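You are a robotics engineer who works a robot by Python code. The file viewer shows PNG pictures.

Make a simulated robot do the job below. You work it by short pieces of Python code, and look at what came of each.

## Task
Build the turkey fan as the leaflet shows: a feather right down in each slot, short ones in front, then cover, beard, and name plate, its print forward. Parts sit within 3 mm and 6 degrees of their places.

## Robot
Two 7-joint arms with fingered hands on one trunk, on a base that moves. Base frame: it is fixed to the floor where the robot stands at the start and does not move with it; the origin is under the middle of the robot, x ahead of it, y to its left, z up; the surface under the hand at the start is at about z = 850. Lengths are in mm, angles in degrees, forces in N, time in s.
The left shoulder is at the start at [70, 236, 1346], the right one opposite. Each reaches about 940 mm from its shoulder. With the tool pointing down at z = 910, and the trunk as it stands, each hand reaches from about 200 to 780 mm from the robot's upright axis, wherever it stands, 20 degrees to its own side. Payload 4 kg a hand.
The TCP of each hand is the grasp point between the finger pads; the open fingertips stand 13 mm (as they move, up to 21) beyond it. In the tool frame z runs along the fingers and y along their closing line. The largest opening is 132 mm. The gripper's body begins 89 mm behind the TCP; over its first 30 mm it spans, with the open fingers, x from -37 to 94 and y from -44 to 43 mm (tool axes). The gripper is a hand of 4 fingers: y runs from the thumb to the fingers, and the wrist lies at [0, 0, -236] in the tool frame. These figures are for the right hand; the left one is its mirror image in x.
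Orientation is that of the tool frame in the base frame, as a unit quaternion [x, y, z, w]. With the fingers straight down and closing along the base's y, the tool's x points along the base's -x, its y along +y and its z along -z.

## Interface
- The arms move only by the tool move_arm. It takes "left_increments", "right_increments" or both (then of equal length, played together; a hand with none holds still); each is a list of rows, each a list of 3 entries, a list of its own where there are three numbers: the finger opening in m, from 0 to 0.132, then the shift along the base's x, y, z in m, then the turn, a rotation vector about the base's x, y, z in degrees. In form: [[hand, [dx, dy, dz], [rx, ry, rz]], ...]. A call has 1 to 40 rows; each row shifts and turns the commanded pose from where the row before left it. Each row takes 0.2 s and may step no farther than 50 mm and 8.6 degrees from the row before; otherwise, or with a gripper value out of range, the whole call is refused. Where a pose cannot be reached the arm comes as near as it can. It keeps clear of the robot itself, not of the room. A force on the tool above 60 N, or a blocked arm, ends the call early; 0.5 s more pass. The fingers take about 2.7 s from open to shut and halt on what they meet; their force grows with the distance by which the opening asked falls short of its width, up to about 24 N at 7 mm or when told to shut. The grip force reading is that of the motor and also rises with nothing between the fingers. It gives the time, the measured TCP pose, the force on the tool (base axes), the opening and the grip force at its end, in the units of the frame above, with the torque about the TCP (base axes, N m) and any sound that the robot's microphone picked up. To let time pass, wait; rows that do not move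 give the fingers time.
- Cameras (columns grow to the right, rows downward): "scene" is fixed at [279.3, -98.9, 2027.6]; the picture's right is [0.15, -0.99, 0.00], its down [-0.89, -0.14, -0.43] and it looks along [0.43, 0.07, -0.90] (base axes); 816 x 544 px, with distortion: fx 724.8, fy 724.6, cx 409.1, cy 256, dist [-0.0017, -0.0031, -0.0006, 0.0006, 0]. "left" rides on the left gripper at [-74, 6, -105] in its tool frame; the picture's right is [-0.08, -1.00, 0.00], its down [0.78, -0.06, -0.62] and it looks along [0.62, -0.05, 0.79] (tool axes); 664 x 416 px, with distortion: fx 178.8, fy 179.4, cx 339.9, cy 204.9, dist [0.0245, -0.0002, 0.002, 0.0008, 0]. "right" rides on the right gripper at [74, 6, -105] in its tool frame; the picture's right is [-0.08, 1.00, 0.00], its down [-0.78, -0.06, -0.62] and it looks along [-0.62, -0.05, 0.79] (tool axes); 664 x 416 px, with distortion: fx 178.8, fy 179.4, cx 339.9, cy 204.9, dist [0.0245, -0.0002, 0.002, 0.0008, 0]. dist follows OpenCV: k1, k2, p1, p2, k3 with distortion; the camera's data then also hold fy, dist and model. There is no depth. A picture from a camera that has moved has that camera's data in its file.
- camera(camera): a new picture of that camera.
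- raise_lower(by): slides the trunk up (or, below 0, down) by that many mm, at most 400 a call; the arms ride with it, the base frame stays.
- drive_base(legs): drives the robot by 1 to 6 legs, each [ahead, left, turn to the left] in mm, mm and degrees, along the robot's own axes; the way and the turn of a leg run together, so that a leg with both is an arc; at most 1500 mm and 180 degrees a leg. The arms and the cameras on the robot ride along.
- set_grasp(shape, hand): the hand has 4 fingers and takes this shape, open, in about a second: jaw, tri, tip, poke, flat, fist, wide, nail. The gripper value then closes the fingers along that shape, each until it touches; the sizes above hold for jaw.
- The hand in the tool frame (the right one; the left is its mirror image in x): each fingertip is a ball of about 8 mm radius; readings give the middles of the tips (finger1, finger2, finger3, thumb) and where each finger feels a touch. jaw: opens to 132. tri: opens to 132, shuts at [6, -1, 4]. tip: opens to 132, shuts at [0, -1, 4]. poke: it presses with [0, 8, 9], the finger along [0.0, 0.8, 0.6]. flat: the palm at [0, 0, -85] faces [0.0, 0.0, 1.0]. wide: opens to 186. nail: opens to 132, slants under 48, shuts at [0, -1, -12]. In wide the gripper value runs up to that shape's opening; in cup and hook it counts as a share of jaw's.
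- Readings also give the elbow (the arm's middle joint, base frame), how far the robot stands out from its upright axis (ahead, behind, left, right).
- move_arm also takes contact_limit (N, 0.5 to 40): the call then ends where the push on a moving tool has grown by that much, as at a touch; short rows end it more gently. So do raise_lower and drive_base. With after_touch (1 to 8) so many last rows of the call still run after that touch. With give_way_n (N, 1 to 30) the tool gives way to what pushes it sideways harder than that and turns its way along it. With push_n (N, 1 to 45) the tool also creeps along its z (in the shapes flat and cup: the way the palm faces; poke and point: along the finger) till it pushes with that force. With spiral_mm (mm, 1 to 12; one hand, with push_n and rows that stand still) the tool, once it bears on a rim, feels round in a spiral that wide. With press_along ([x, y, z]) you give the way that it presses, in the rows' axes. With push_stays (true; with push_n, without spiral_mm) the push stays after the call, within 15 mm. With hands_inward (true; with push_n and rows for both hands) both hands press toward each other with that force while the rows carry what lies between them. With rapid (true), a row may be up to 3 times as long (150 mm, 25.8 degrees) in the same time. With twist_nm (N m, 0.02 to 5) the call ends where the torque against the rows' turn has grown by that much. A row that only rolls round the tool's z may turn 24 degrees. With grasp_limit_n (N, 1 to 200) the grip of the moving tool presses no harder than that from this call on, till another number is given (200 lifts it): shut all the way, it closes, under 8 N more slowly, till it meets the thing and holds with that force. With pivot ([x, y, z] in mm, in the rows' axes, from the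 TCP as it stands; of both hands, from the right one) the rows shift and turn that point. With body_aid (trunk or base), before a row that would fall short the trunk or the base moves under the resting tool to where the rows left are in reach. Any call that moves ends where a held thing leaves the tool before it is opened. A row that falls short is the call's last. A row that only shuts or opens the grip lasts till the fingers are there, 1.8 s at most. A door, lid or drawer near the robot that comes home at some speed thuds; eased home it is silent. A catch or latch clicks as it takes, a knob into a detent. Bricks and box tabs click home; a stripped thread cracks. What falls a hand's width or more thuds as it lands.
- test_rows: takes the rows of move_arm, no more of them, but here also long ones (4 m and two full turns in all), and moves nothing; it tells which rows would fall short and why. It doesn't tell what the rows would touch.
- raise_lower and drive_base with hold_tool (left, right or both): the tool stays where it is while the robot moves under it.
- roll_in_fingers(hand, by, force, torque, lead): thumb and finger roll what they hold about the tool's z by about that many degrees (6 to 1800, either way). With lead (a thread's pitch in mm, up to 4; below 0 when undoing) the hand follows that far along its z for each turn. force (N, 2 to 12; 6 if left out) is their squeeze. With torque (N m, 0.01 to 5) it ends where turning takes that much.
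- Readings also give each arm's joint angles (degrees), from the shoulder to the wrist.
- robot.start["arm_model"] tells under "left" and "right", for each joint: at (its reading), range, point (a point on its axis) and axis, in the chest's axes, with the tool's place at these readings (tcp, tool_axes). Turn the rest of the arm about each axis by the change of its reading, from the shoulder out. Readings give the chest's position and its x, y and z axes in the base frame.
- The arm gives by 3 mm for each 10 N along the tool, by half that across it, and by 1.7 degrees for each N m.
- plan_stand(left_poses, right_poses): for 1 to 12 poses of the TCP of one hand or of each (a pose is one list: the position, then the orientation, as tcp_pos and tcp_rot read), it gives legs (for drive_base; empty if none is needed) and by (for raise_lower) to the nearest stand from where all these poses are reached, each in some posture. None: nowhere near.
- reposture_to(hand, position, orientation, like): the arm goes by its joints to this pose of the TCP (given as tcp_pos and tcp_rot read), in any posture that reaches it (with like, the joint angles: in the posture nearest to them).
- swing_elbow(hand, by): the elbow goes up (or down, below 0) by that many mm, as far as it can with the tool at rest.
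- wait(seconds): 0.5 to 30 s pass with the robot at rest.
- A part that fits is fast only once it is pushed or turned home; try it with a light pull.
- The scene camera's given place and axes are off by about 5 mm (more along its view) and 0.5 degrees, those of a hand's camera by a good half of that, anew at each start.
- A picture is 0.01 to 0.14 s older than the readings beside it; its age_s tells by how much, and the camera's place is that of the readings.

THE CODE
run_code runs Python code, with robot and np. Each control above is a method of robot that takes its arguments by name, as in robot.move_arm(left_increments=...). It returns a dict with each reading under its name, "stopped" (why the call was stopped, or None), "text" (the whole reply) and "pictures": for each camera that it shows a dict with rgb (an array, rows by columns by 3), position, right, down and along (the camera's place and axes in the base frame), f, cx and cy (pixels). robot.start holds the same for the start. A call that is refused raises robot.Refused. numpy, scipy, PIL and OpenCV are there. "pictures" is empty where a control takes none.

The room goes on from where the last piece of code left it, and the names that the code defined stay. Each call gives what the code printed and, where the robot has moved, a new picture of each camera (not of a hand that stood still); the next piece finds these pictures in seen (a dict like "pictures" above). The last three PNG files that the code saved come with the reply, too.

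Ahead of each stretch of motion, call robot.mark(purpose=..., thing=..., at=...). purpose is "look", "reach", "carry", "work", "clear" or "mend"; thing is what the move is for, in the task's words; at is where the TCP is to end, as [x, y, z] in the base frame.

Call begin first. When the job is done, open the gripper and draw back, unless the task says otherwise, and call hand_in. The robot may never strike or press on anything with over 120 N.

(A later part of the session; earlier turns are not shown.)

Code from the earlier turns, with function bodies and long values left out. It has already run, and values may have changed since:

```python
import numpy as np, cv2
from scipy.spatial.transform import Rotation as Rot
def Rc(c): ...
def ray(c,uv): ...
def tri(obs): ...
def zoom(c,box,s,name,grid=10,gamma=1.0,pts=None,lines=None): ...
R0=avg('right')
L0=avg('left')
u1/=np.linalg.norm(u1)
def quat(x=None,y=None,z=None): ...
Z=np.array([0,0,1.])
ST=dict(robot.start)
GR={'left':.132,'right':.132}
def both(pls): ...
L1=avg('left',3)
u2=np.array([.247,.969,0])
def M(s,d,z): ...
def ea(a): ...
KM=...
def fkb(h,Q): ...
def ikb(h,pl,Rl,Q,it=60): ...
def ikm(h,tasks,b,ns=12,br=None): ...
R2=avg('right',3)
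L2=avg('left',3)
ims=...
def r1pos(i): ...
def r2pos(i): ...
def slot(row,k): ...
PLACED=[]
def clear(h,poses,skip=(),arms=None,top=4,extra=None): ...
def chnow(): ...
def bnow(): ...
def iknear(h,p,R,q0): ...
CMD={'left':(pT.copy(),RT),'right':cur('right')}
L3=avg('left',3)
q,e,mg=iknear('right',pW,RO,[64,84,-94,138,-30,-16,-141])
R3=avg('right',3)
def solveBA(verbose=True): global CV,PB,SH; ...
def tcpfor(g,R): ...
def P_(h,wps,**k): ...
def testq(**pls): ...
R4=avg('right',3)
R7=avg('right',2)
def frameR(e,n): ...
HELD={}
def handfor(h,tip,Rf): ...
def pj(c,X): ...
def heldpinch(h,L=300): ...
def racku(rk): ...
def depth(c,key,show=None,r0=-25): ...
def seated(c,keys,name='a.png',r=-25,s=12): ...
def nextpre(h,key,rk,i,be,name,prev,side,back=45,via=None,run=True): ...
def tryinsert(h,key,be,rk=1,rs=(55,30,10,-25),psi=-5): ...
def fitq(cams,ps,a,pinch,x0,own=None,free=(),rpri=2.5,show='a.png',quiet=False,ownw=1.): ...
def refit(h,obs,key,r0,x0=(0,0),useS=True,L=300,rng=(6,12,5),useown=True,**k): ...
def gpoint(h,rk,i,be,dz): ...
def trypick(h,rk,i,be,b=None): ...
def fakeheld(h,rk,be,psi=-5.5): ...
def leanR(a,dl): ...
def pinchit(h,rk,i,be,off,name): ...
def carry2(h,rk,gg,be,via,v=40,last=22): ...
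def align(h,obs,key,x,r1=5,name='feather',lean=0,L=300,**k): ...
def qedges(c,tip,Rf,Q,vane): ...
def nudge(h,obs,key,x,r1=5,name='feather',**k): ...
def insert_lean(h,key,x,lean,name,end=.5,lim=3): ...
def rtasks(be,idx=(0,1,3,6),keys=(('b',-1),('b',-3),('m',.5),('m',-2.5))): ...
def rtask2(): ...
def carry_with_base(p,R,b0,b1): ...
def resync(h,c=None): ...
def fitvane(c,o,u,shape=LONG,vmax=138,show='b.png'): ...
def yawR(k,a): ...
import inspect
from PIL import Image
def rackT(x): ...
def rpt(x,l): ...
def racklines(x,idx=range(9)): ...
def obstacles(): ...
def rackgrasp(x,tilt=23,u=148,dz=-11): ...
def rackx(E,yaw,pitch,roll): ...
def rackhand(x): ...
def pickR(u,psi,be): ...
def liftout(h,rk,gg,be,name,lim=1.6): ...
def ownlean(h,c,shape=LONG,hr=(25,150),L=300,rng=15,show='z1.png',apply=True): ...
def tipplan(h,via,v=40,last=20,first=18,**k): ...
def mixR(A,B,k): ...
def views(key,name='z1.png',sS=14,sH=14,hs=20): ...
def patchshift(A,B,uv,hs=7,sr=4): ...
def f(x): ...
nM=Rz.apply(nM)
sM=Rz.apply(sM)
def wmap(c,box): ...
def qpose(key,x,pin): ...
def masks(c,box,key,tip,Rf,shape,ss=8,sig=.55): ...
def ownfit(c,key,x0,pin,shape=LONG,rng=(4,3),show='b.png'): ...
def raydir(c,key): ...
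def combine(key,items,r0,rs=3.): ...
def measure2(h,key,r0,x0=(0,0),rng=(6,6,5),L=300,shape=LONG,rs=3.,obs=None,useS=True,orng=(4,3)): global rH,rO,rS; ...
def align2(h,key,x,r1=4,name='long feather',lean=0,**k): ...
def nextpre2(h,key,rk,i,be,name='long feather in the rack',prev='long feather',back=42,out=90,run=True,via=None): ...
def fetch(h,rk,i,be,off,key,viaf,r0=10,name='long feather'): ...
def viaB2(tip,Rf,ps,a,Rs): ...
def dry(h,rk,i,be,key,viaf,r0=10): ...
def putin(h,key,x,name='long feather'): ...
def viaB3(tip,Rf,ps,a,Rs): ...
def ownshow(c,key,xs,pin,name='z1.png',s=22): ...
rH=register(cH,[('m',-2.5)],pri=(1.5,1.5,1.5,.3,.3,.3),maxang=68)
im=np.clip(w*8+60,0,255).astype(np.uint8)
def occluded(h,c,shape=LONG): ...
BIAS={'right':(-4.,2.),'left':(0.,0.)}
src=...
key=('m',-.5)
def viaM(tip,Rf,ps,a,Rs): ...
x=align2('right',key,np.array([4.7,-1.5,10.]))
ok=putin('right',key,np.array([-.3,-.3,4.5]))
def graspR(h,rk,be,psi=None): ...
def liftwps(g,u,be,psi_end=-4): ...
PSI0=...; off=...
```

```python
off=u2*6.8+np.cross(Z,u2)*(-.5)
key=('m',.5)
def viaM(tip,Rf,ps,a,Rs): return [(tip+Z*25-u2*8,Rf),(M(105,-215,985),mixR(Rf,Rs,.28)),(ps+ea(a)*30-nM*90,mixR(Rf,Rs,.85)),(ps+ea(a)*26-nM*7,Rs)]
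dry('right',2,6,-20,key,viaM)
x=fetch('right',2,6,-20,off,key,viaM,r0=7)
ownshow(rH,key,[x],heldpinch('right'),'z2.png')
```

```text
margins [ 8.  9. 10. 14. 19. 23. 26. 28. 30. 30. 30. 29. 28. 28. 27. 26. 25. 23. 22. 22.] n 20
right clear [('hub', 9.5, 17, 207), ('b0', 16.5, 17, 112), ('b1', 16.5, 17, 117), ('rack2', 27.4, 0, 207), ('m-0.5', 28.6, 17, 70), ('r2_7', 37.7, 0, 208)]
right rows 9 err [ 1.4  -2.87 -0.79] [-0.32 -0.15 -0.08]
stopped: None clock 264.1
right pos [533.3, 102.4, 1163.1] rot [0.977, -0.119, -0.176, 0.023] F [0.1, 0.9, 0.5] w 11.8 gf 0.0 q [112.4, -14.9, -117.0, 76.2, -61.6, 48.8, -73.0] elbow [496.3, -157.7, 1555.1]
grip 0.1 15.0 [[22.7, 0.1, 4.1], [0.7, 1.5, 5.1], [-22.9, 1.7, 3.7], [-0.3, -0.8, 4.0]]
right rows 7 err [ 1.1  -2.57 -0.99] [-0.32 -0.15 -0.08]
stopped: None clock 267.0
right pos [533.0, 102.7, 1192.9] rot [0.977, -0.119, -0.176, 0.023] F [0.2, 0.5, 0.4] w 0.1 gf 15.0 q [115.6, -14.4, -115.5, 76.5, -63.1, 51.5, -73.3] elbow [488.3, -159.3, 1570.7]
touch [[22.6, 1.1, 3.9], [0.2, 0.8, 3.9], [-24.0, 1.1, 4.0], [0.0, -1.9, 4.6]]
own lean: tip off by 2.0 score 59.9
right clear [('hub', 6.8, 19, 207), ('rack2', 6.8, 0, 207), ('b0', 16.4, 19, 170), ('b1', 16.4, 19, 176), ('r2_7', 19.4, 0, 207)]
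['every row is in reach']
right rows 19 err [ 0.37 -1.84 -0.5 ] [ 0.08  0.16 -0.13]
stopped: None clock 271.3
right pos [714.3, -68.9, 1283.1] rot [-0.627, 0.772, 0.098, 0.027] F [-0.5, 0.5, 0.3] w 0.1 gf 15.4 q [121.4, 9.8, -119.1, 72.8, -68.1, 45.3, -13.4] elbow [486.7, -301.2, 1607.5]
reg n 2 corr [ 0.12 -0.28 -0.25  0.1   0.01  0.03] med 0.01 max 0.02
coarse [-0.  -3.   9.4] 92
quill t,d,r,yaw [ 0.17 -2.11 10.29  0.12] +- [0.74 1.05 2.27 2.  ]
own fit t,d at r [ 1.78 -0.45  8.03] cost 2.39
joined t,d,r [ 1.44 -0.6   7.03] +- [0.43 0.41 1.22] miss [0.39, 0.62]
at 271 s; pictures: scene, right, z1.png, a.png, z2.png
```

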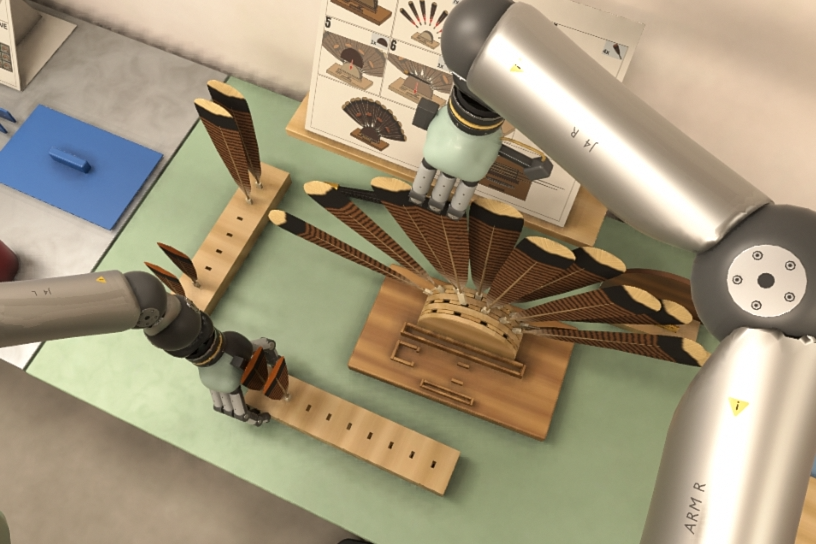

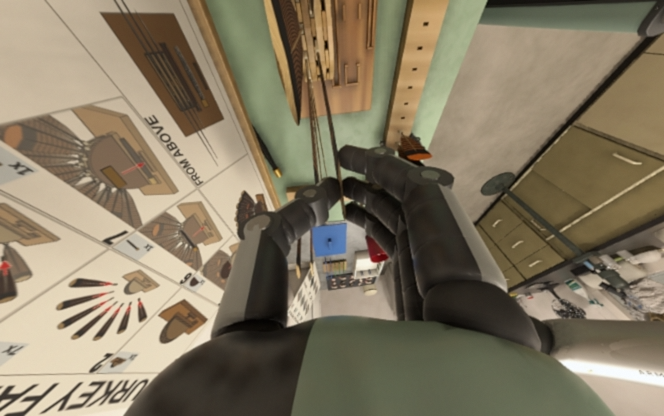

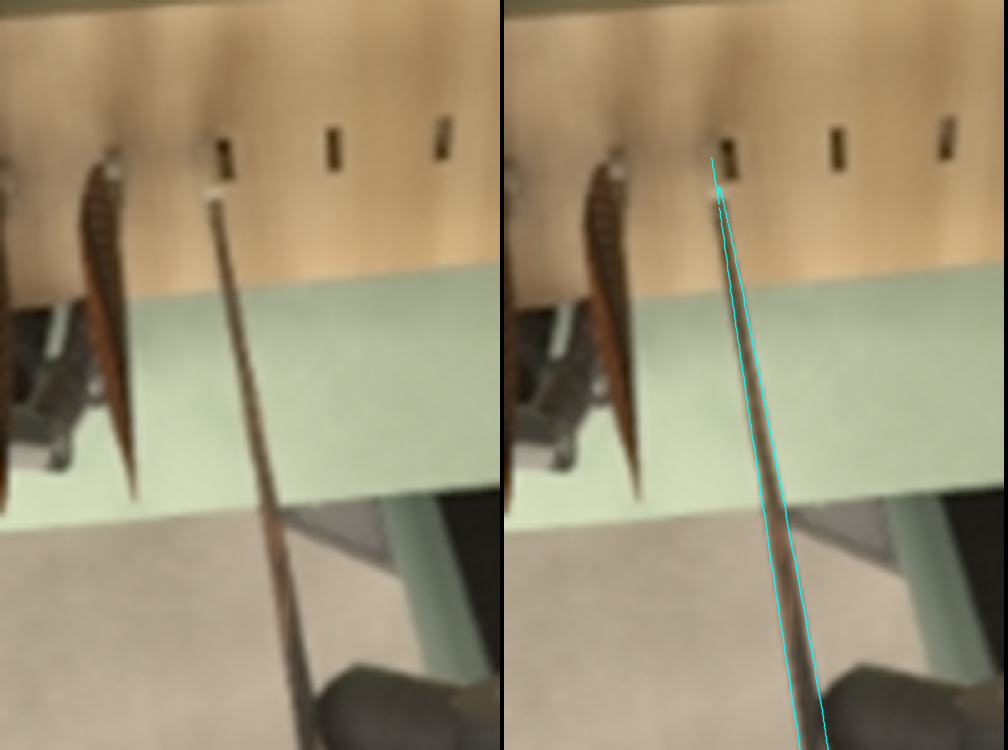

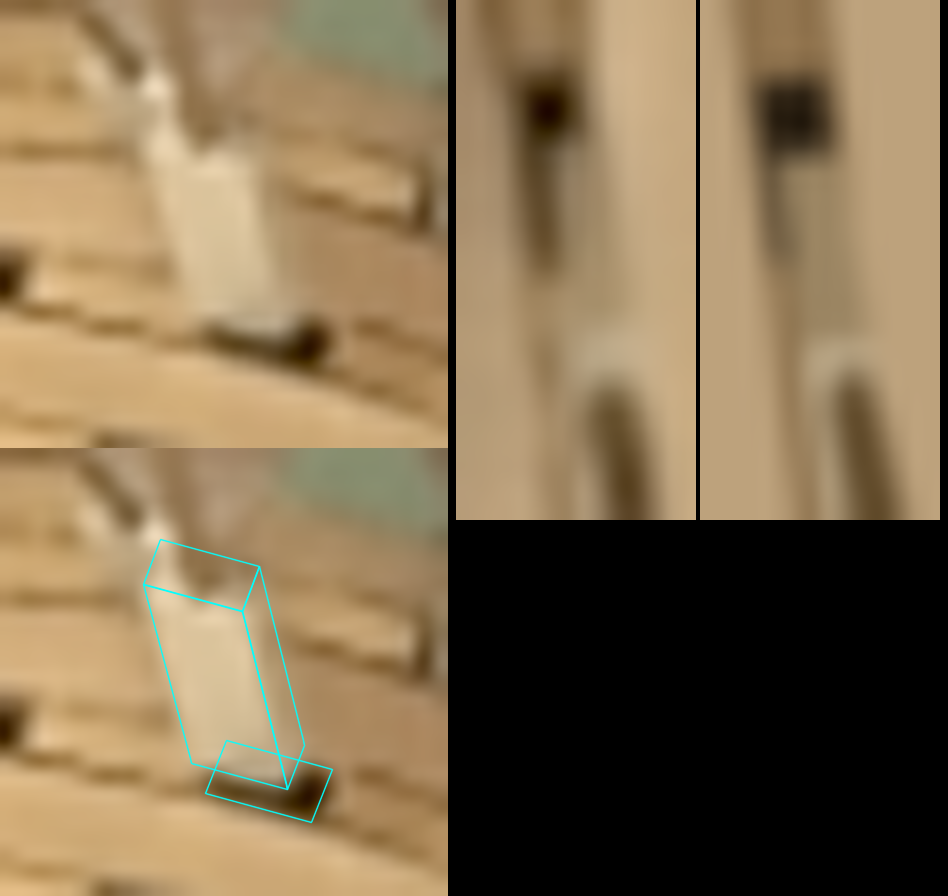

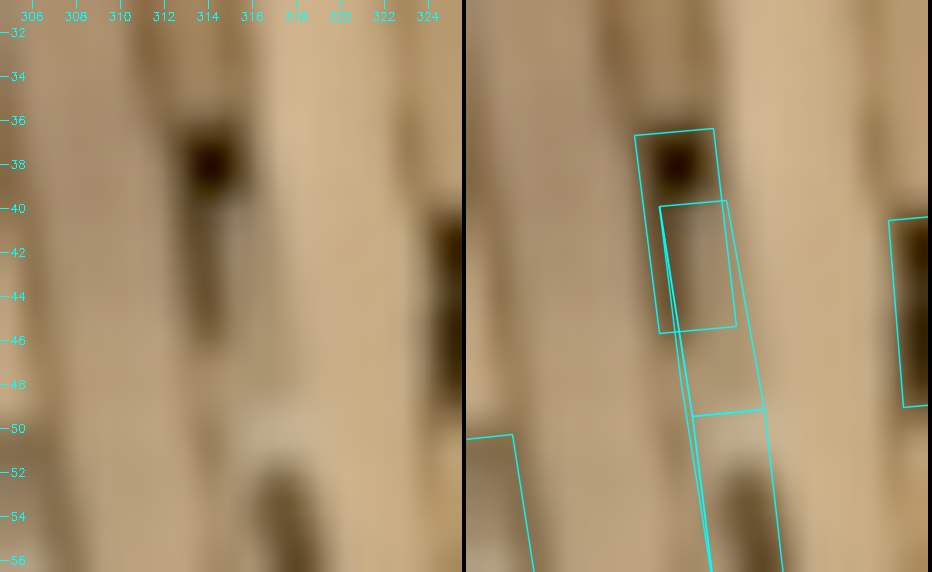

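```python
R11=rH
ok=putin('right',key,np.array([.6,-1.6,9.]))
print(KM['right']['lo'],KM['right']['hi'],KM['left']['lo'],KM['left']['hi'],ST['trunk travel left (down, up)'],ST['stands out'])
```

```text
right rows 19 err [ 1.1  -1.66  5.37] [ 0.08  0.16 -0.13]
stopped: stopped in row 16 (right hand): the force on the tool changed by as much as was asked; the commanded pose now lies on the row's line, as far along as the tool got clock 275.0
right pos [714.9, -77.0, 1249.8] rot [-0.627, 0.772, 0.098, 0.027] F [-0.9, 0.4, 0.7] w 0.1 gf 14.4 q [118.3, 11.8, -118.9, 75.1, -66.2, 41.4, -12.7] elbow [493.3, -316.9, 1593.2]
tip r by arm -26.0
['left_touch: [[-23.5, 32.5, 4.5], [0.0, 32.4, 4.8], [22.6, 32.9, 4.5], [0.2, -36.7, 3.3]]', 'right_touch: [[23.3, 0.4, 4.5], [-0.2, 1.1, 3.9], [-23.1, 1.3, 4.2], [-0.7, -0.7, 3.3]]']
depth by readings -25.2
depths [(('m', 0.5), -19.4)]
[ -66.  -23. -147.    2.  -84. -115. -172.] [170. 147. 147. 144.  84. 115. 172.] [ -66.  -23. -147.    2.  -84. -115. -172.] [170. 147. 147. 144.  84. 115. 172.] [-921.0, 19.0] [674.0, 288.0, 566.0, 360.0]
at 275 s; pictures: scene, right, z1.png
```

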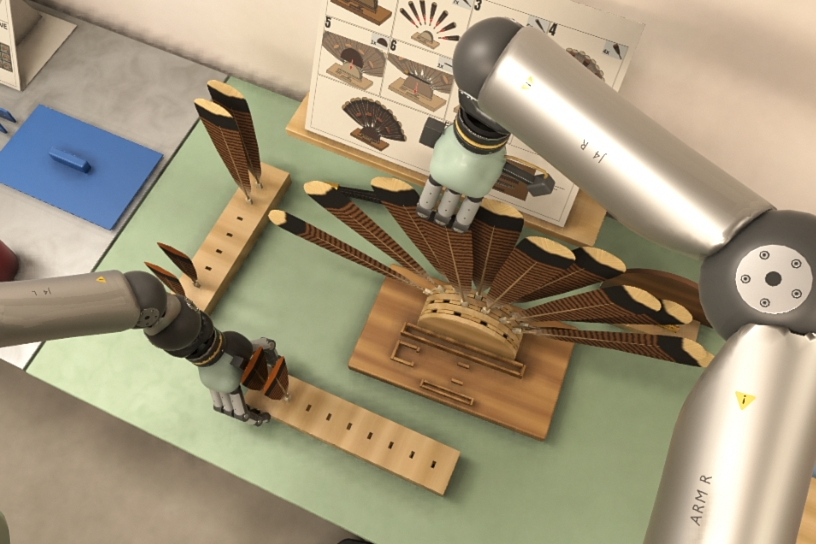

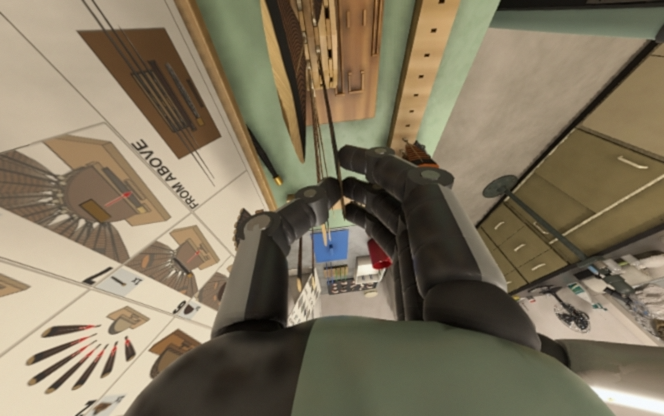

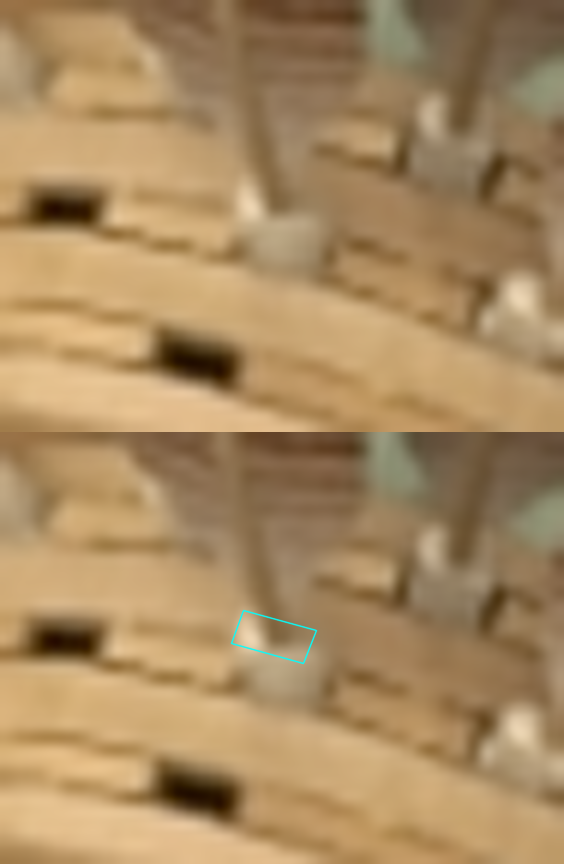

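```python
HG=115
def edgeR(h,e,n,tilt=0):
    R=quat(x=np.array(e)*(1 if h=='right' else -1),z=n);return R
def edgepose(h,foot,e,n,back=0,hg=HG):
    R=edgeR(h,e,n);return (foot+np.array(e)*hg-np.array(n)*(4.3+back),R)
def shorttasks(h):
    T_=[]
    if h=='right':
        for i in(7,8):T_+=[('p%d'%i,*edgepose(h,r2pos(i),Z,u2)),('l%d'%i,*edgepose(h,r2pos(i)+Z*35,Z,u2,40))]
        ks=(-.5,-1.5)
    else:
        for i in(0,1):T_+=[('p%d'%i,*edgepose(h,r1pos(i),Z,u1)),('l%d'%i,*edgepose(h,r1pos(i)+Z*35,Z,u1,40))]
        ks=(.5,1.5)
    for k in ks:
        ps,a=slot('f',k);T_+=[('f%g'%k,*edgepose(h,ps,ea(a),nM)),('f%g+'%k,*edgepose(h,ps+ea(a)*35,ea(a),nM,40))]
    return T_
np.set_printoptions(linewidth=200)
for h in('right','left'):
    T_=shorttasks(h);print(h,[t[0] for t in T_])
    for b in[(114,-34,0,1443),(114,-34,0,1300),(222,18,-8,1443),(0,0,-10,1443),(0,0,-10,1300),(0,0,-10,1200),(-60,30,-12,1250),(60,0,-12,1250)]:
        out=[]
        for br in('B','A',None):sc,Q,A=ikm(h,T_,b,14,br);out.append(sc.round().astype(int).tolist())
        print(b,*out)
zoom(R11,(100,0,260,240),5,'z1.png',0)
```

```text
right ['p7', 'l7', 'p8', 'l8', 'f-0.5', 'f-0.5+', 'f-1.5', 'f-1.5+']
(114, -34, 0, 1443) [49, 48, 43, 50, 28, 27, 27, 30] [-99, -99, -99, -99, -86, -70, -89, -73] [48, 47, 40, 50, 30, 24, 32, 30]
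(114, -34, 0, 1300) [35, 24, 38, 29, 16, 7, 16, 6] [-96, -79, -99, -87, -43, -27, -38, -20] [33, 26, 38, 29, 16, 7, 16, 6]
(222, 18, -8, 1443) [46, 37, 49, 40, 25, 17, 22, -37] [-99, -99, -99, -99, -79, -65, -84, -71] [47, 38, 49, 40, 27, 17, 24, 23]
(0, 0, -10, 1443) [32, 42, 27, 37, 27, 32, 22, 26] [-99, -99, -99, -99, -99, -105, -99, -99] [33, 39, 27, 36, 32, 32, 28, 30]
(0, 0, -10, 1300) [41, 44, 37, 37, 29, 29, 24, 26] [-99, -85, -115, -95, -68, -50, -67, -46] [37, 39, 37, 39, 29, 26, 33, 28]
(0, 0, -10, 1200) [37, 36, 33, 35, 28, 22, 29, 19] [-79, -57, -90, -68, -37, -23, -35, -13] [36, 34, 36, 34, 24, 22, 28, 19]
(-60, 30, -12, 1250) [37, 39, 34, 38, 36, 29, 24, 27] [-98, -78, -99, -88, -60, -40, -69, -61] [33, 40, 31, 38, 35, 33, 27, 34]
(60, 0, -12, 1250) [42, 35, 39, 38, 24, 17, 25, 15] [-91, -70, -99, -81, -49, -34, -42, -21] [39, 35, 38, 38, 27, 17, 24, 13]
left ['p0', 'l0', 'p1', 'l1', 'f0.5', 'f0.5+', 'f1.5', 'f1.5+']
(114, -34, 0, 1443) [21, 21, 48, 23, 30, 32, 30, 20] [-99, -94, -99, -94, -99, -109, -99, -99] [47, 40, 44, 45, 22, 29, 28, 33]
(114, -34, 0, 1300) [15, 17, 17, 16, 28, 18, 27, 18] [-33, -35, -53, -34, -91, -75, -83, -64] [34, 26, 36, 29, 28, 18, 28, 18]
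(222, 18, -8, 1443) [18, 18, 18, 14, 27, 28, 34, 29] [-99, -89, -99, -88, -99, -96, -99, -94] [28, 23, 31, 23, 27, 29, 36, 29]
(0, 0, -10, 1443) [20, 9, 20, 12, 34, 30, 24, 18] [-99, -95, -99, -97, -126, -99, -99, -110] [50, 41, 45, 42, 30, 35, 10, 30]
(0, 0, -10, 1300) [11, 12, 27, 18, 30, 29, 31, 29] [-52, -29, -55, -27, -73, -53, -76, -55] [41, 31, 45, 36, 33, 30, 29, 29]
(0, 0, -10, 1200) [8, 10, 6, 8, 28, 24, 21, 20] [-10, -14, -4, -8, -37, -22, -52, -32] [31, 23, 35, 27, 26, 24, 30, 20]
(-60, 30, -12, 1250) [7, 9, 27, 7, 32, 32, 24, 32] [-26, 4, -30, -3, -61, -41, -69, -60] [37, 32, 46, 33, 32, 26, 29, 33]
(60, 0, -12, 1250) [14, 16, 12, 14, 24, 16, 24, 14] [-31, -31, -24, -24, -47, -32, -41, -20] [27, 18, 29, 22, 26, 16, 24, 14]
at 275 s; pictures: z1.png
```

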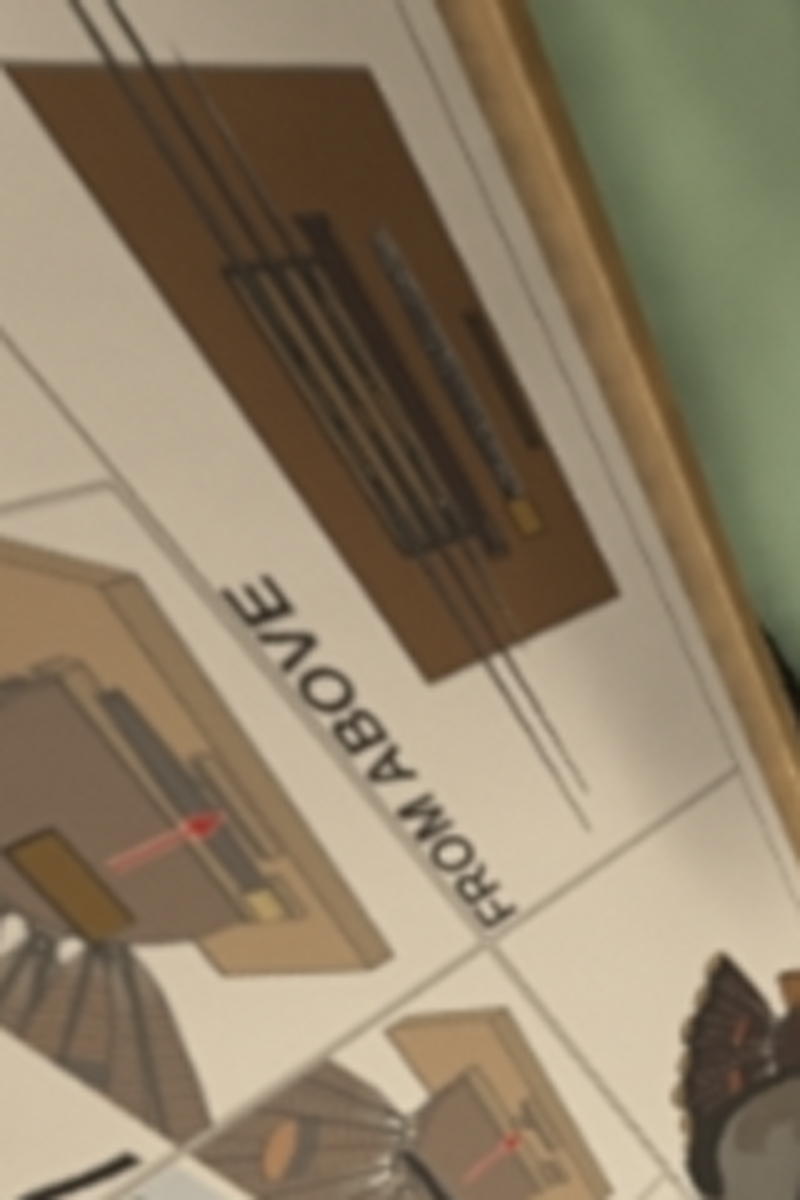

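```python
def und(c,uv):
    d=np.array([ray(c,u) for u in uv]);q=d@Rc(c).T;return q[:,:2]/q[:,2:]
cor=np.array([(5,65),(370,67),(620,595),(430,685)])/5+[100,0]-.4
sd=np.array([(-169,51),(-169,-147),(169,-147),(169,51)],float)
Hm,_=cv2.findHomography(sd,und(R11,cor))
ss,dd=np.meshgrid(np.arange(180,-180,-.25),np.arange(60,-160,-.25));q=np.c_[ss.ravel(),dd.ravel(),np.ones(ss.size)]@Hm.T;q/=q[:,2:]
U=pj(R11,R11['position']+q@Rc(R11)*100).astype(np.float32)
im=cv2.remap(R11['rgb'],U[:,0].reshape(ss.shape),U[:,1].reshape(ss.shape),cv2.INTER_CUBIC);im=(np.clip(im/160.,0,1)**.7*255).astype(np.uint8)
for s_ in range(-160,161,20):cv2.line(im,(int((180-s_)*4),0),(int((180-s_)*4),10),(0,255,255));cv2.putText(im,str(s_),(int((180-s_)*4)-12,22),0,.4,(0,255,255))
for d_ in range(-150,51,10):cv2.line(im,(0,int((60-d_)*4)),(10,int((60-d_)*4)),(0,255,255));cv2.putText(im,str(d_),(12,int((60-d_)*4)+4),0,.4,(0,255,255))
Image.fromarray(im).save('z1.png')
ims=[cv2.resize(v['rgb'],(498,312)) for v in(R0,R2,R3,R4,R7,L0,L1,L2,L3)]
Image.fromarray(np.vstack([np.hstack(ims[i:i+3]) for i in(0,3,6)])).save('z2.png')
print(CV.keys());zoom(CV['S'],(585,255,740,365),8,'z3.png',gamma=.75)
```

```text
Traceback (most recent call last):
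  File "code122", line 5, in <module>
    Hm,_=cv2.findHomography(sd,und(R11,cor))
         ~~~~~~~~~~~~~~~~~~^^^^^^^^^^^^^^^^^
cv2.error: OpenCV(4.12.0) /io/opencv/modules/calib3d/src/fundam.cpp:383: error: (-5:Bad argument) The input arrays should be 2D or 3D point sets in function 'findHomography'
at 275 s; pictures: none, as the robot has not moved
```

```python
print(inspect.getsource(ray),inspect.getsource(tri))
def und(c,uv):
    d=np.array([np.ravel(ray(c,u)) for u in uv]);q=d@Rc(c).T;return np.ascontiguousarray(q[:,:2]/q[:,2:])
Hm=cv2.getPerspectiveTransform(sd.astype(np.float32),und(R11,cor).astype(np.float32))
ss,dd=np.meshgrid(np.arange(180,-180,-.25),np.arange(60,-160,-.25));q=np.c_[ss.ravel(),dd.ravel(),np.ones(ss.size)]@Hm.T;q/=q[:,2:]
U=pj(R11,R11['position']+q@Rc(R11)*100).astype(np.float32)
im=cv2.remap(R11['rgb'],U[:,0].reshape(ss.shape),U[:,1].reshape(ss.shape),cv2.INTER_CUBIC);im=(np.clip(im/160.,0,1)**.7*255).astype(np.uint8)
for s_ in range(-160,161,20):cv2.line(im,(int((180-s_)*4),0),(int((180-s_)*4),10),(0,255,255));cv2.putText(im,str(s_),(int((180-s_)*4)-12,22),0,.4,(0,255,255))
for d_ in range(-150,51,10):cv2.line(im,(0,int((60-d_)*4)),(10,int((60-d_)*4)),(0,255,255));cv2.putText(im,str(d_),(12,int((60-d_)*4)+4),0,.4,(0,255,255))
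Image.fromarray(im).save('z1.png')
ims=[cv2.resize(v['rgb'],(498,312)) for v in(R0,R2,R3,R4,R7,L0,L1,L2,L3)]
Image.fromarray(np.vstack([np.hstack(ims[i:i+3]) for i in(0,3,6)])).save('z2.png')
print(CV.keys());zoom(CV['S'],(585,255,740,365),8,'z3.png',gamma=.75)
```

```text
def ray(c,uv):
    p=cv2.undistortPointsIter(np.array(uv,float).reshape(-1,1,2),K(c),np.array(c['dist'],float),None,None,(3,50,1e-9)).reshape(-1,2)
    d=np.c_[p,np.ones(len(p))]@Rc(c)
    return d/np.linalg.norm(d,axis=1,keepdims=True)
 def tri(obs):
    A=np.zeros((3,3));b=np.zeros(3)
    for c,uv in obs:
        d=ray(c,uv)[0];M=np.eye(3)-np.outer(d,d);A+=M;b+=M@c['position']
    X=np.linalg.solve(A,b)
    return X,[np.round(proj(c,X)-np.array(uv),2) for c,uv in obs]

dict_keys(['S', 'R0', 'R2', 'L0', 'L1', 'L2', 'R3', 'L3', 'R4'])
at 275 s; pictures: z1.png, z2.png, z3.png
```

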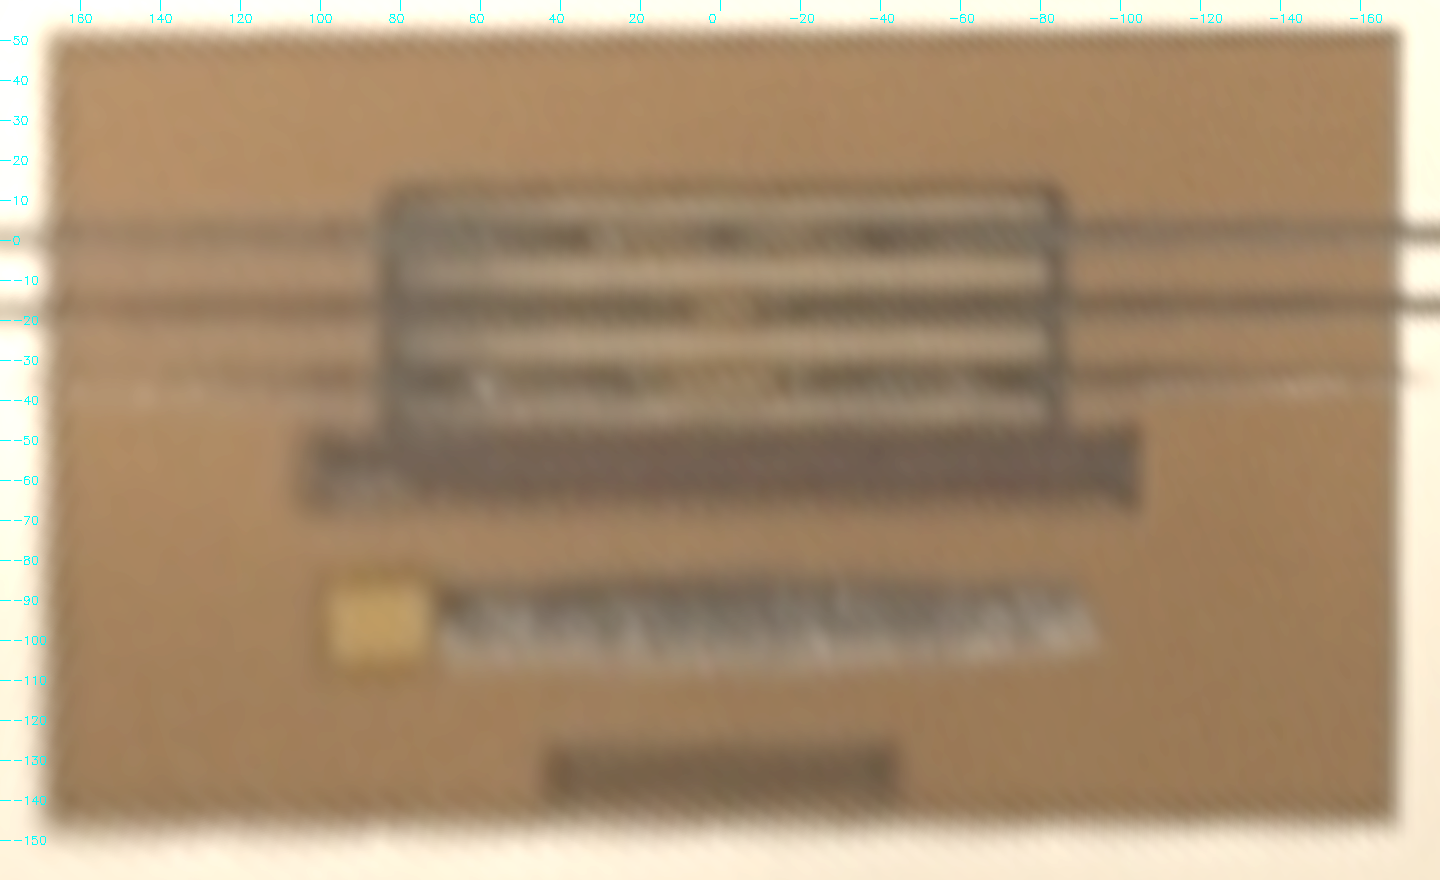

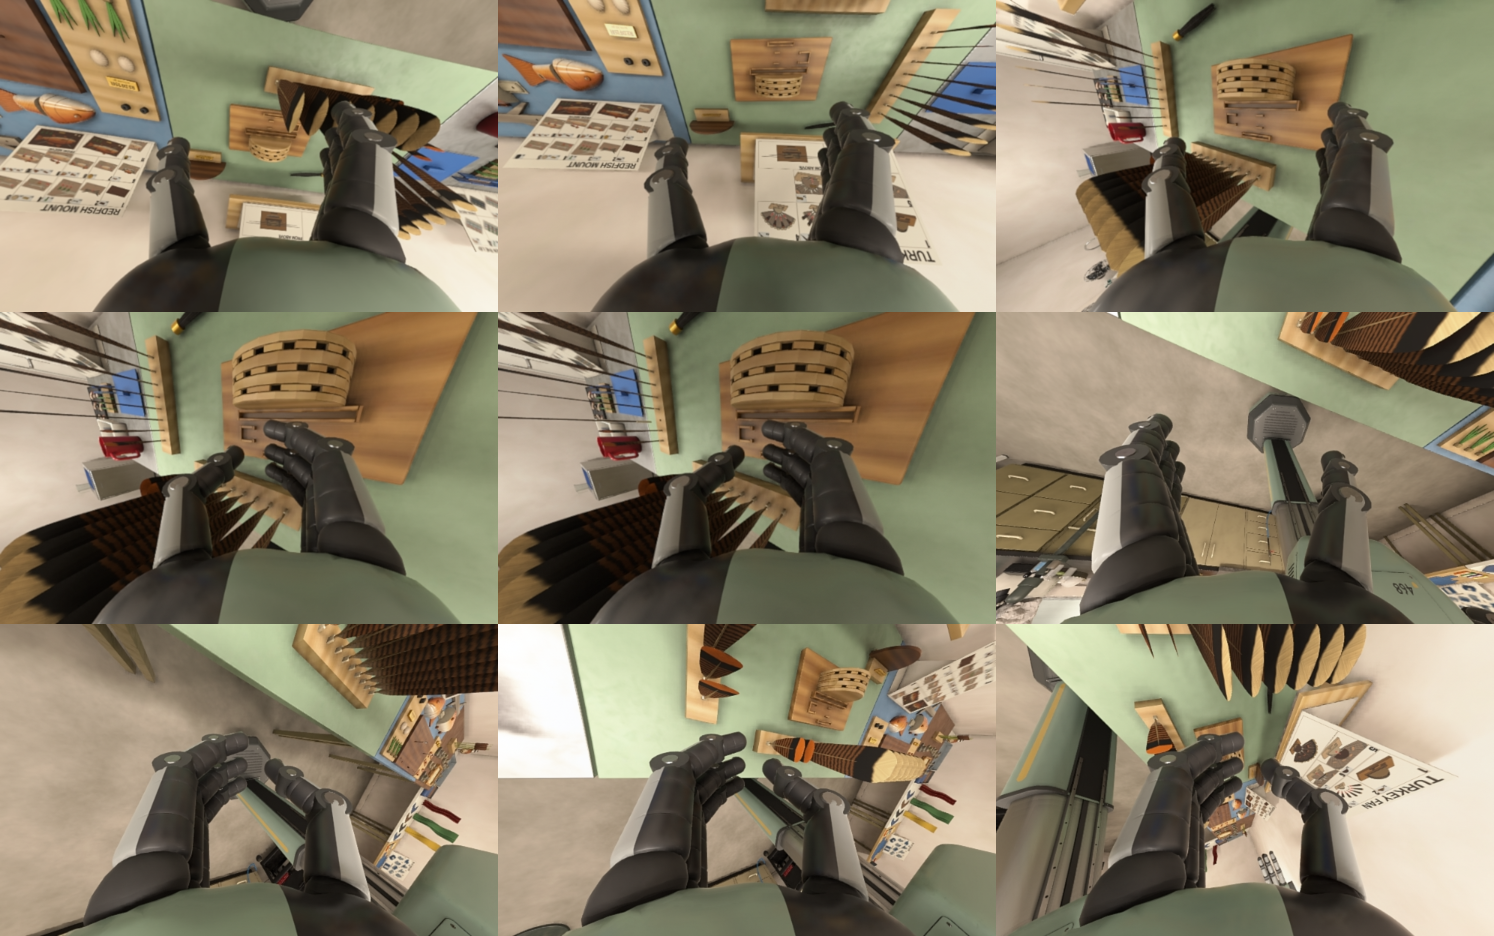

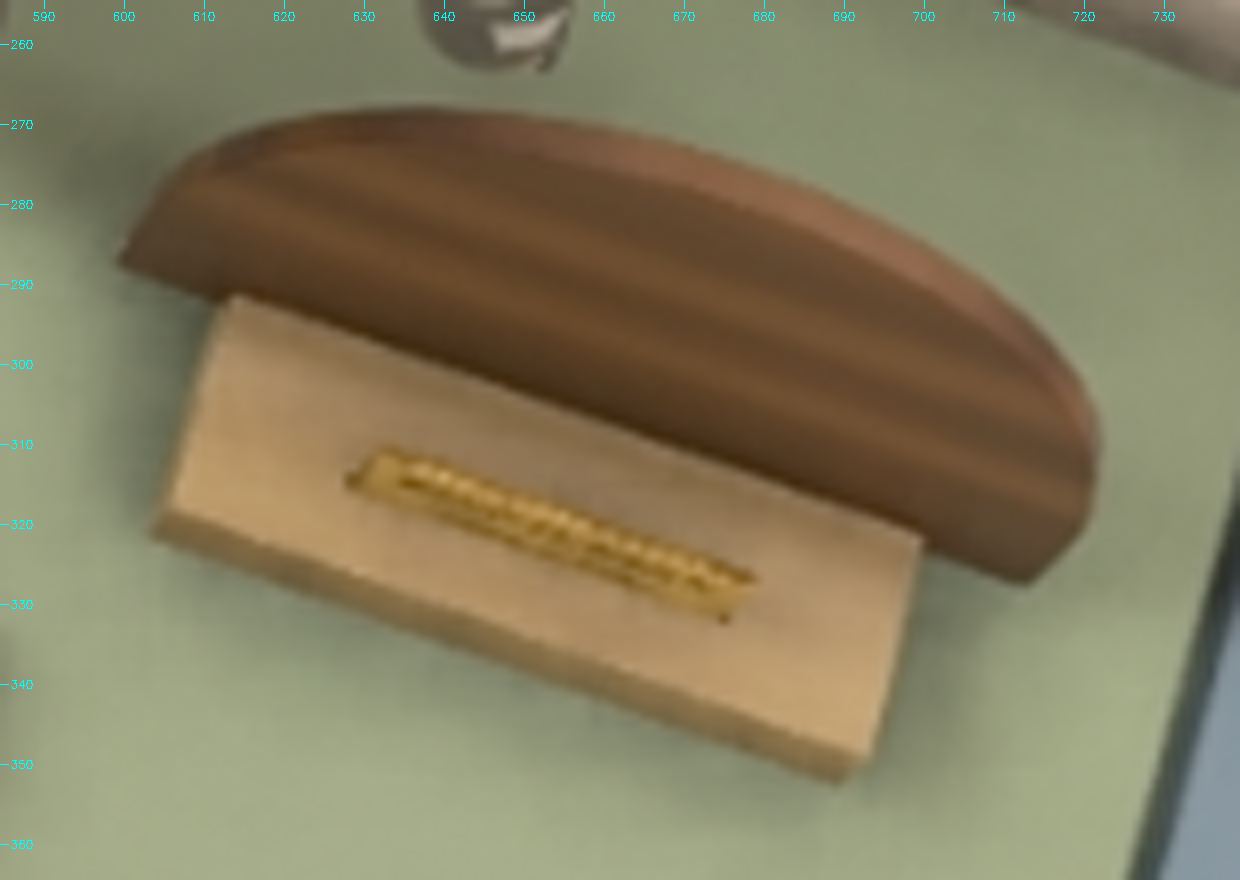

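```python
PSI0=22
def longtasks(h,rk,i,be,key,psi0):
    ts=[]
    for nm,psi,dz in(('pre',psi0,18),('g',psi0,-19),('l',-5,35)):
        R=graspR(h,rk,be,psi);ts.append((nm,tcpfor(gpoint(h,rk,i,be,dz),R),R))
    sv=HELD.get(h);HELD[h]=fakeheld(h,rk,be);ps,a=slot(*key)
    ts+=[('i',*handfor(h,ps+ea(a)*r_,frameR(ea(a),nM))) for r_ in(30,-25)];HELD[h]=sv
    return ts
for b in[(114,-34,0,1443),(170,0,-4,1443),(200,10,-6,1443),(222,18,-8,1443),(200,40,-4,1443),(180,60,0,1443),(200,40,-4,1400)]:
    print(b)
    for be in(0,10):
        print('   be',be,[ikm('left',longtasks('left',1,i,be,k,p),b,12,'B')[0].round().astype(int).tolist() for i,k,p in((6,('m',2.5),22),(6,('m',1.5),22),(7,('m',2.5),-5),(7,('m',1.5),-5))])
    print('   short',[ikm(h,shorttasks(h),b,12,'B')[0].round().astype(int).tolist() for h in('left','right')])
```

```text
(114, -34, 0, 1443)
   be 0 [[27, 29, -2, 11, 16], [26, 29, -2, 21, 26], [-77, -77, -10, 13, 16], [-9, -9, -77, 21, 27]]
   be 10 [[28, 29, -59, -1, 19], [28, 29, -59, 25, 30], [-59, -58, -59, -1, 19], [-59, -58, -59, 24, 30]]
   short [[46, 20, 52, 19, 33, 28, 30, 33], [48, 47, 43, 50, 29, 27, 32, 27]]
(170, 0, -4, 1443)
   be 0 [[24, 27, -19, 27, 34], [24, 26, -19, 28, 31], [7, -52, 4, 28, 33], [-48, -52, -62, 28, 31]]
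   be 10 [[27, 30, -12, 27, 34], [28, 30, -39, 32, 35], [-37, -54, -36, 27, 35], [6, -40, -62, 31, 35]]
   short [[19, 30, 26, 27, 29, 31, 30, 29], [50, 41, 47, 44, -15, 21, 32, -30]]
(200, 10, -6, 1443)
   be 0 [[22, 25, 7, 31, 36], [22, 25, 7, 29, 32], [-3, 3, -10, 31, 36], [-3, 3, -10, 30, 31]]
   be 10 [[26, 28, 4, 34, 38], [25, 28, 4, 33, 36], [-27, 2, -32, 34, 40], [-27, -16, -6, 32, 34]]
   short [[29, 14, 33, 19, 26, 30, 34, 30], [48, 39, 49, 42, 28, 18, 22, 23]]
(222, 18, -8, 1443)
   be 0 [[20, 22, 8, 33, 36], [20, 23, 8, 30, 33], [7, 9, 6, 33, 38], [7, 9, 6, 29, 33]]
   be 10 [[24, 27, 9, 37, 41], [23, 27, 9, 34, 36], [5, 9, 3, 36, 42], [5, 9, 3, 33, 37]]
   short [[18, 13, 18, 20, 27, 28, 30, 30], [46, 36, 49, 39, 27, 17, -25, 22]]
(200, 40, -4, 1443)
   be 0 [[24, 26, 8, 34, 38], [24, 26, 8, 32, 34], [-13, -3, -20, 32, 38], [-13, -3, -20, 32, 33]]
   be 10 [[28, 30, 4, 36, 40], [27, 30, 4, 35, 38], [-27, -18, -31, 37, 39], [-27, 4, -1, 35, 37]]
   short [[26, 17, 40, 29, 25, 27, 33, 28], [46, 36, 48, 38, -24, 16, 17, 18]]
(180, 60, 0, 1443)
   be 0 [[27, 29, -19, 34, 34], [27, 28, -3, 32, 33], [6, -51, -48, 34, 36], [6, 9, -57, 31, 34]]
   be 10 [[30, 32, -13, 35, 40], [30, 31, 0, 36, 38], [-38, -47, -52, 36, 37], [-38, 9, 5, 35, 37]]
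   short [[31, 27, 32, 28, 21, 23, 28, 31], [45, 36, 47, 37, 26, 16, 17, 14]]
(200, 40, -4, 1400)
   be 0 [[21, 24, 3, 32, 38], [21, 24, 3, 31, 32], [-20, -16, -38, 33, 37], [-31, -16, -38, 30, 33]]
   be 10 [[25, 28, -5, 35, 41], [25, 27, -5, 34, 37], [-7, -21, -5, 37, 40], [-7, -15, -44, 34, 37]]
   short [[15, 13, 34, 24, 24, 25, -3, 28], [38, 28, 40, 30, 19, 9, 21, 17]]
at 275 s; pictures: none, as the robot has not moved
```

```python
B0=np.array(ST['robot x, y, heading']);B1=np.array([226,20,-8.])
def track(h,pl,q0=None):
    q=np.array(ST[h+'_joint angles']) if q0 is None else q0;out=[];c,Rch=chnow();As=[]
    for p,R,_ in pl:
        Q,e,mg,P=ikb(h,np.array([Rch.T@(p-c)]),np.array([Rch.T@R.as_matrix()]),np.array([q],float),it=12);q=Q[0];out.append((round(mg[0]) if e[0]<2 else -round(e[0])));As.append(P[0]@Rch.T+c)
    print(h,'track margins',out,'end q',q.round());return As
PSI0=22;keyR=('m',.5)
RgL=graspR('left',1,0);preL=tcpfor(gpoint('left',1,6,0,18),RgL);tL=carry_with_base(preL+Z*35-u1*20,RgL,B1,B0)
p,R=CMD['left'];gL,gR=GR['left'],GR['right'];GR['left']=.09;GR['right']=.014;PLACED.append(keyR)
plL=P_('left',[(p-R.apply([0,0,50])+u2*8,R,.09),(p+Z*150+u2*95,mixR(R,tL[1],.3),.07),(tL[0]+[-35,0,0],mixR(R,tL[1],.95),.014),(*tL,.012)],v=[20,35,45,25],blend=[20,60,25])
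pS,RS=edgepose('right',r2pos(7)+Z*40,Z,u2,120);tR=carry_with_base(pS,RS,B1,B0);print(tL[0],tR[0])
p,R=CMD['right'];a=slot(*keyR)[1];Rk=pickR(u2,35,-35)
plR=P_('right',[(p+ea(a)*38,R,.014),(p+ea(a)*48-nM*90-sM*15,mixR(R,Rk,.2),.02),(np.array([500,-70,1210.]),Rk,.045),(*tR,.074)],v=[20,45,45,45],w=8,blend=[14,45,60])
A=track('left',plL);clear('left',plL[2:],arms=A[2:],top=5);A=track('right',plR);clear('right',plR[3:],arms=A[3:],top=5)
print(len(plL),len(plR));testq(left=plL,right=plR)
GR['left'],GR['right']=gL,gR;PLACED.pop()
```

```text
[ 701.94  325.04 1237.07] [ 388.91   -2.41 1038.71]
left track margins [25, 27, 28, 30, 31, 32, 34, 31, 27, 22, 18, 14, 10, 8, 9, 11, 12] end q [ 120.   64. -113.  107.  -72.    1.  -55.]
left clear [('rack2', 8.9, 0, 45), ('table', 13.8, 0, 0), ('r2_8', 18.5, 0, 43), ('r2_7', 48.3, 0, 30), ('r1_0', 63.8, 6, 50)]
right track margins [19, 20, 21, 21, 23, 27, 30, 34, 31, 28, 26, 24, 22, 20, 18, 15, 13, 10, 8, 6, 5, 4, 4, 3, -45, -97, -152, -213, -260, -303, -335, -353, -359] end q [  70.   29. -147.  110.   65.   21. -172.]
right clear [('m0.5', 6.7, 0, 15), ('b0', 28.5, 0, 30), ('b1', 37.1, 0, 45), ('m-0.5', 64.9, 7, 67), ('b-1', 96.8, 8, 67)]
17 33
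['right hand would fall short: row 24, 25, 26, 27, 28, 29, 30, 31 (row 24: joint 3, 7 at its end (1 is at the shoulder); short by 6.0 mm and 4.0 degrees; another posture of the arm reaches the last pose; with body_aid the robot looks for a place from which the rows are in reach)']
at 275 s; pictures: scene
```

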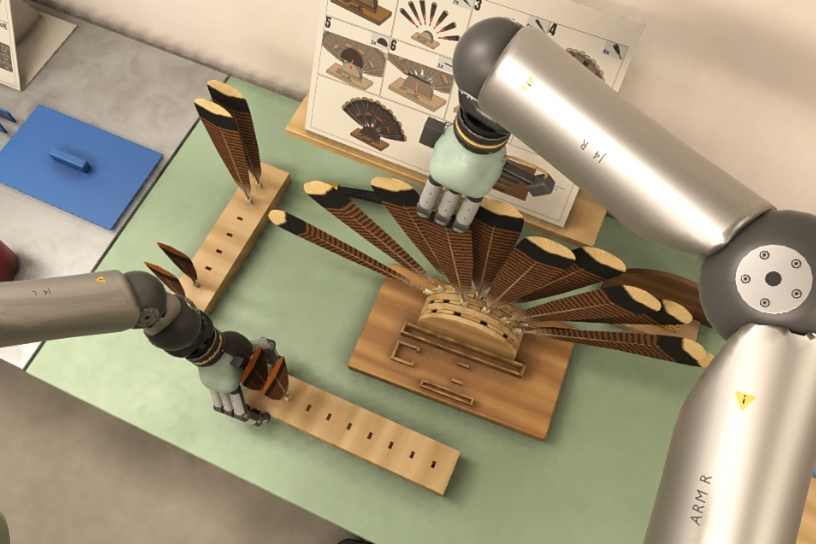

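```python
print(CMD['right'][1].as_matrix().round(2),pickR(u2,22,-15).as_matrix().round(2))
T_=[('wait',*tR)]+shorttasks('right');sc,Q,A=ikm('right',T_,bnow(),24,'B')
for t,s_,q,a_ in zip(T_,sc,Q,A):print(t[0],round(s_),q.round(),'elbow',a_[3].round(),'wrist',a_[5].round())
T_=shorttasks('left');sc,Q,A=ikm('left',T_,bnow(),24,'B')
for t,s_,q,a_ in zip(T_,sc,Q,A):print(t[0],round(s_),q.round(),'elbow',a_[3].round(),'wrist',a_[5].round())
sc,Q,A=ikm('left',T_,bnow(),24,None)
for t,s_,q,a_ in zip(T_,sc,Q,A):print(t[0],round(s_),q.round(),'elbow',a_[3].round(),'wrist',a_[5].round())
```

```text
[[-0.21 -0.97 -0.08]
 [-0.96  0.19  0.18]
 [-0.16  0.11 -0.98]] [[ 0.93 -0.33 -0.14]
 [-0.24 -0.87  0.42]
 [-0.26 -0.36 -0.9 ]]
wait 31 [  38.   51. -112.  113.   22.   26.  122.] elbow [ 322. -524. 1245.] wrist [ 360. -237. 1039.]
p7 49 [ 27.  26. -83.  87.   7.  22. 122.] elbow [ 335. -393. 1151.] wrist [473. -98. 999.]
l7 47 [  7.  26. -50.  97. -23.  17. 107.] elbow [ 246. -403. 1124.] wrist [ 463. -136. 1034.]
p8 43 [ 29.  20. -85.  82.   8.  20. 124.] elbow [ 350. -362. 1148.] wrist [482. -63. 999.]
l8 50 [ 21.  27. -71.  94.  -4.  17. 118.] elbow [ 310. -404. 1144.] wrist [ 472. -102. 1034.]
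f-0.5 28 [ -8.  10. -44. 107.  56.  -4. 103.] elbow [ 157. -311. 1095.] wrist [ 436. -131. 1087.]
f-0.5+ 27 [-14.  11. -45. 117.  57.  -3.  95.] elbow [ 120. -314. 1101.] wrist [ 395. -131. 1121.]
f-1.5 24 [-12.  23. -41. 104.  56.  -2. 148.] elbow [ 141. -385. 1114.] wrist [ 417. -218. 1037.]
f-1.5+ 25 [-18.  28. -41. 113.  59.  -2. 145.] elbow [ 106. -412. 1132.] wrist [ 373. -233. 1062.]
p0 20 [ -0.  58. -56.  84.  49.  17. 152.] elbow [ 205.  482. 1235.] wrist [437. 413. 999.]
l0 24 [-16.  63. -40.  95.  47.  17. 148.] elbow [ 162.  501. 1266.] wrist [ 399.  424. 1034.]
p1 34 [ -9.  47. -28.  83.  25.  23. 138.] elbow [ 178.  445. 1192.] wrist [472. 403. 999.]
l1 21 [ -3.  63. -54.  92.  49.  14. 151.] elbow [ 199.  500. 1262.] wrist [ 433.  414. 1034.]
f0.5 32 [  9.  11. -64.  96.  52. -11. 112.] elbow [ 255.  237. 1101.] wrist [ 457.  -31. 1087.]
f0.5+ 29 [  5.  15. -65. 108.  55. -13. 105.] elbow [ 231.  260. 1100.] wrist [ 420.  -14. 1121.]
f1.5 26 [ -1.  14. -45.  95.  34.   0. 146.] elbow [ 202.  265. 1098.] wrist [ 476.   56. 1037.]
f1.5+ 33 [-12.  14. -34. 106.  25.  -0. 139.] elbow [ 139.  269. 1102.] wrist [ 442.   89. 1062.]
p0 45 [-21.  33.   1.  88.  -3.  27. 120.] elbow [ 115.  390. 1157.] wrist [437. 413. 999.]
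l0 38 [-28.  25.  18.  97. -20.  24. 113.] elbow [  69.  356. 1151.] wrist [ 399.  424. 1034.]
p1 52 [-14.  32.  -2.  85.  -4.  25. 119.] elbow [ 145.  384. 1147.] wrist [472. 403. 999.]
l1 45 [-21.  23.  17.  94. -23.  21. 110.] elbow [ 100.  344. 1135.] wrist [ 433.  414. 1034.]
f0.5 33 [  8.  10. -63.  97.  50. -10. 111.] elbow [ 249.  234. 1099.] wrist [ 457.  -31. 1087.]
f0.5+ 33 [ -2.  10. -56. 109.  46.  -9. 101.] elbow [ 191.  238. 1094.] wrist [ 420.  -14. 1121.]
f1.5 24 [  1.  16. -48.  94.  37.  -1. 148.] elbow [ 212.  273. 1101.] wrist [ 476.   56. 1037.]
f1.5+ 34 [-15.  11. -29. 107.  19.   1. 137.] elbow [ 126.  249. 1101.] wrist [ 442.   89. 1062.]
at 275 s; pictures: none, as the robot has not moved
```

```python
def jwps(h,qa,qb,n=6,ch=None):
    Q=np.linspace(qa,qb,n+1)[1:-1];t,Rm,P,_=fkb(h,Q);c,Rch=ch or chnow()
    return [(c+Rch@a_,Rot.from_matrix(Rch@b_)) for a_,b_ in zip(t,Rm)]
gL,gR=GR['left'],GR['right'];GR['left']=.09;GR['right']=.014;PLACED.append(keyR)
p,R=CMD['right'];a=slot(*keyR)[1];q0=np.array(ST['right_joint angles'])
pv=p+ea(a)*45-nM*120-sM*25;Rv=R*Rot.from_euler('z',20,degrees=True);qv=iknear('right',pv,Rv,q0)[0];print(qv.round())
qT=ikm('right',[('',*tR)],bnow(),24,'B')[1][0];print(qT.round())
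J=jwps('right',qv,qT,5);print([j[0].round() for j in J])
plR=P_('right',[(p+ea(a)*38,R,.014),(pv,Rv,.02)]+[(j[0],j[1],g) for j,g in zip(J,(.03,.04,.05,.06))]+[(*tR,.074)],v=[20]+[45]*6,w=8.3,blend=[14,45,40,40,40,40])
A=track('right',plR);clear('right',plR[3:],arms=A[3:],top=5)
print(len(plL),len(plR));t=robot.test_rows(**both(dict(left=plL,right=plR)));print(t['text'])
GR['left'],GR['right']=gL,gR;PLACED.pop()
```

```text
[ 123.   23. -105.  103.  -70.   35.   26.]
[-15.  37. -32. 112. -40.  23.  98.]
[array([ 516.,   17., 1216.]), array([ 457.,   69., 1187.]), array([ 433.,   84., 1165.]), array([ 423.,   60., 1116.])]
right track margins [19, 20, 21, 21, 20, 19, 21, 25, 30, 34, 37, 36, 36, 35, 35, 35, 34, 34, 33, 33, 32, 32, 31, 31, 30, 30, 30, 30] end q [ 21.  54. -88. 114.   5.  28. 115.]
right clear [('m0.5', 7.1, 0, 15), ('b0', 28.9, 0, 30), ('b1', 37.4, 0, 45), ('m-0.5', 71.1, 11, 71), ('rack2', 94.9, 22, 69)]
17 28
every row is in reach
left fingertips at the last pose, as now bent (base frame): [[671.0, 351.0, 1219.0], [668.0, 328.0, 1219.0], [665.0, 306.0, 1219.0], [743.0, 318.0, 1252.0]]
right fingertips at the last pose, as now bent (base frame): [[397.0, -1.0, 1063.0], [397.0, -1.0, 1040.0], [397.0, -1.0, 1017.0], [381.0, -1.0, 1040.0]]
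at 275 s; pictures: scene
```

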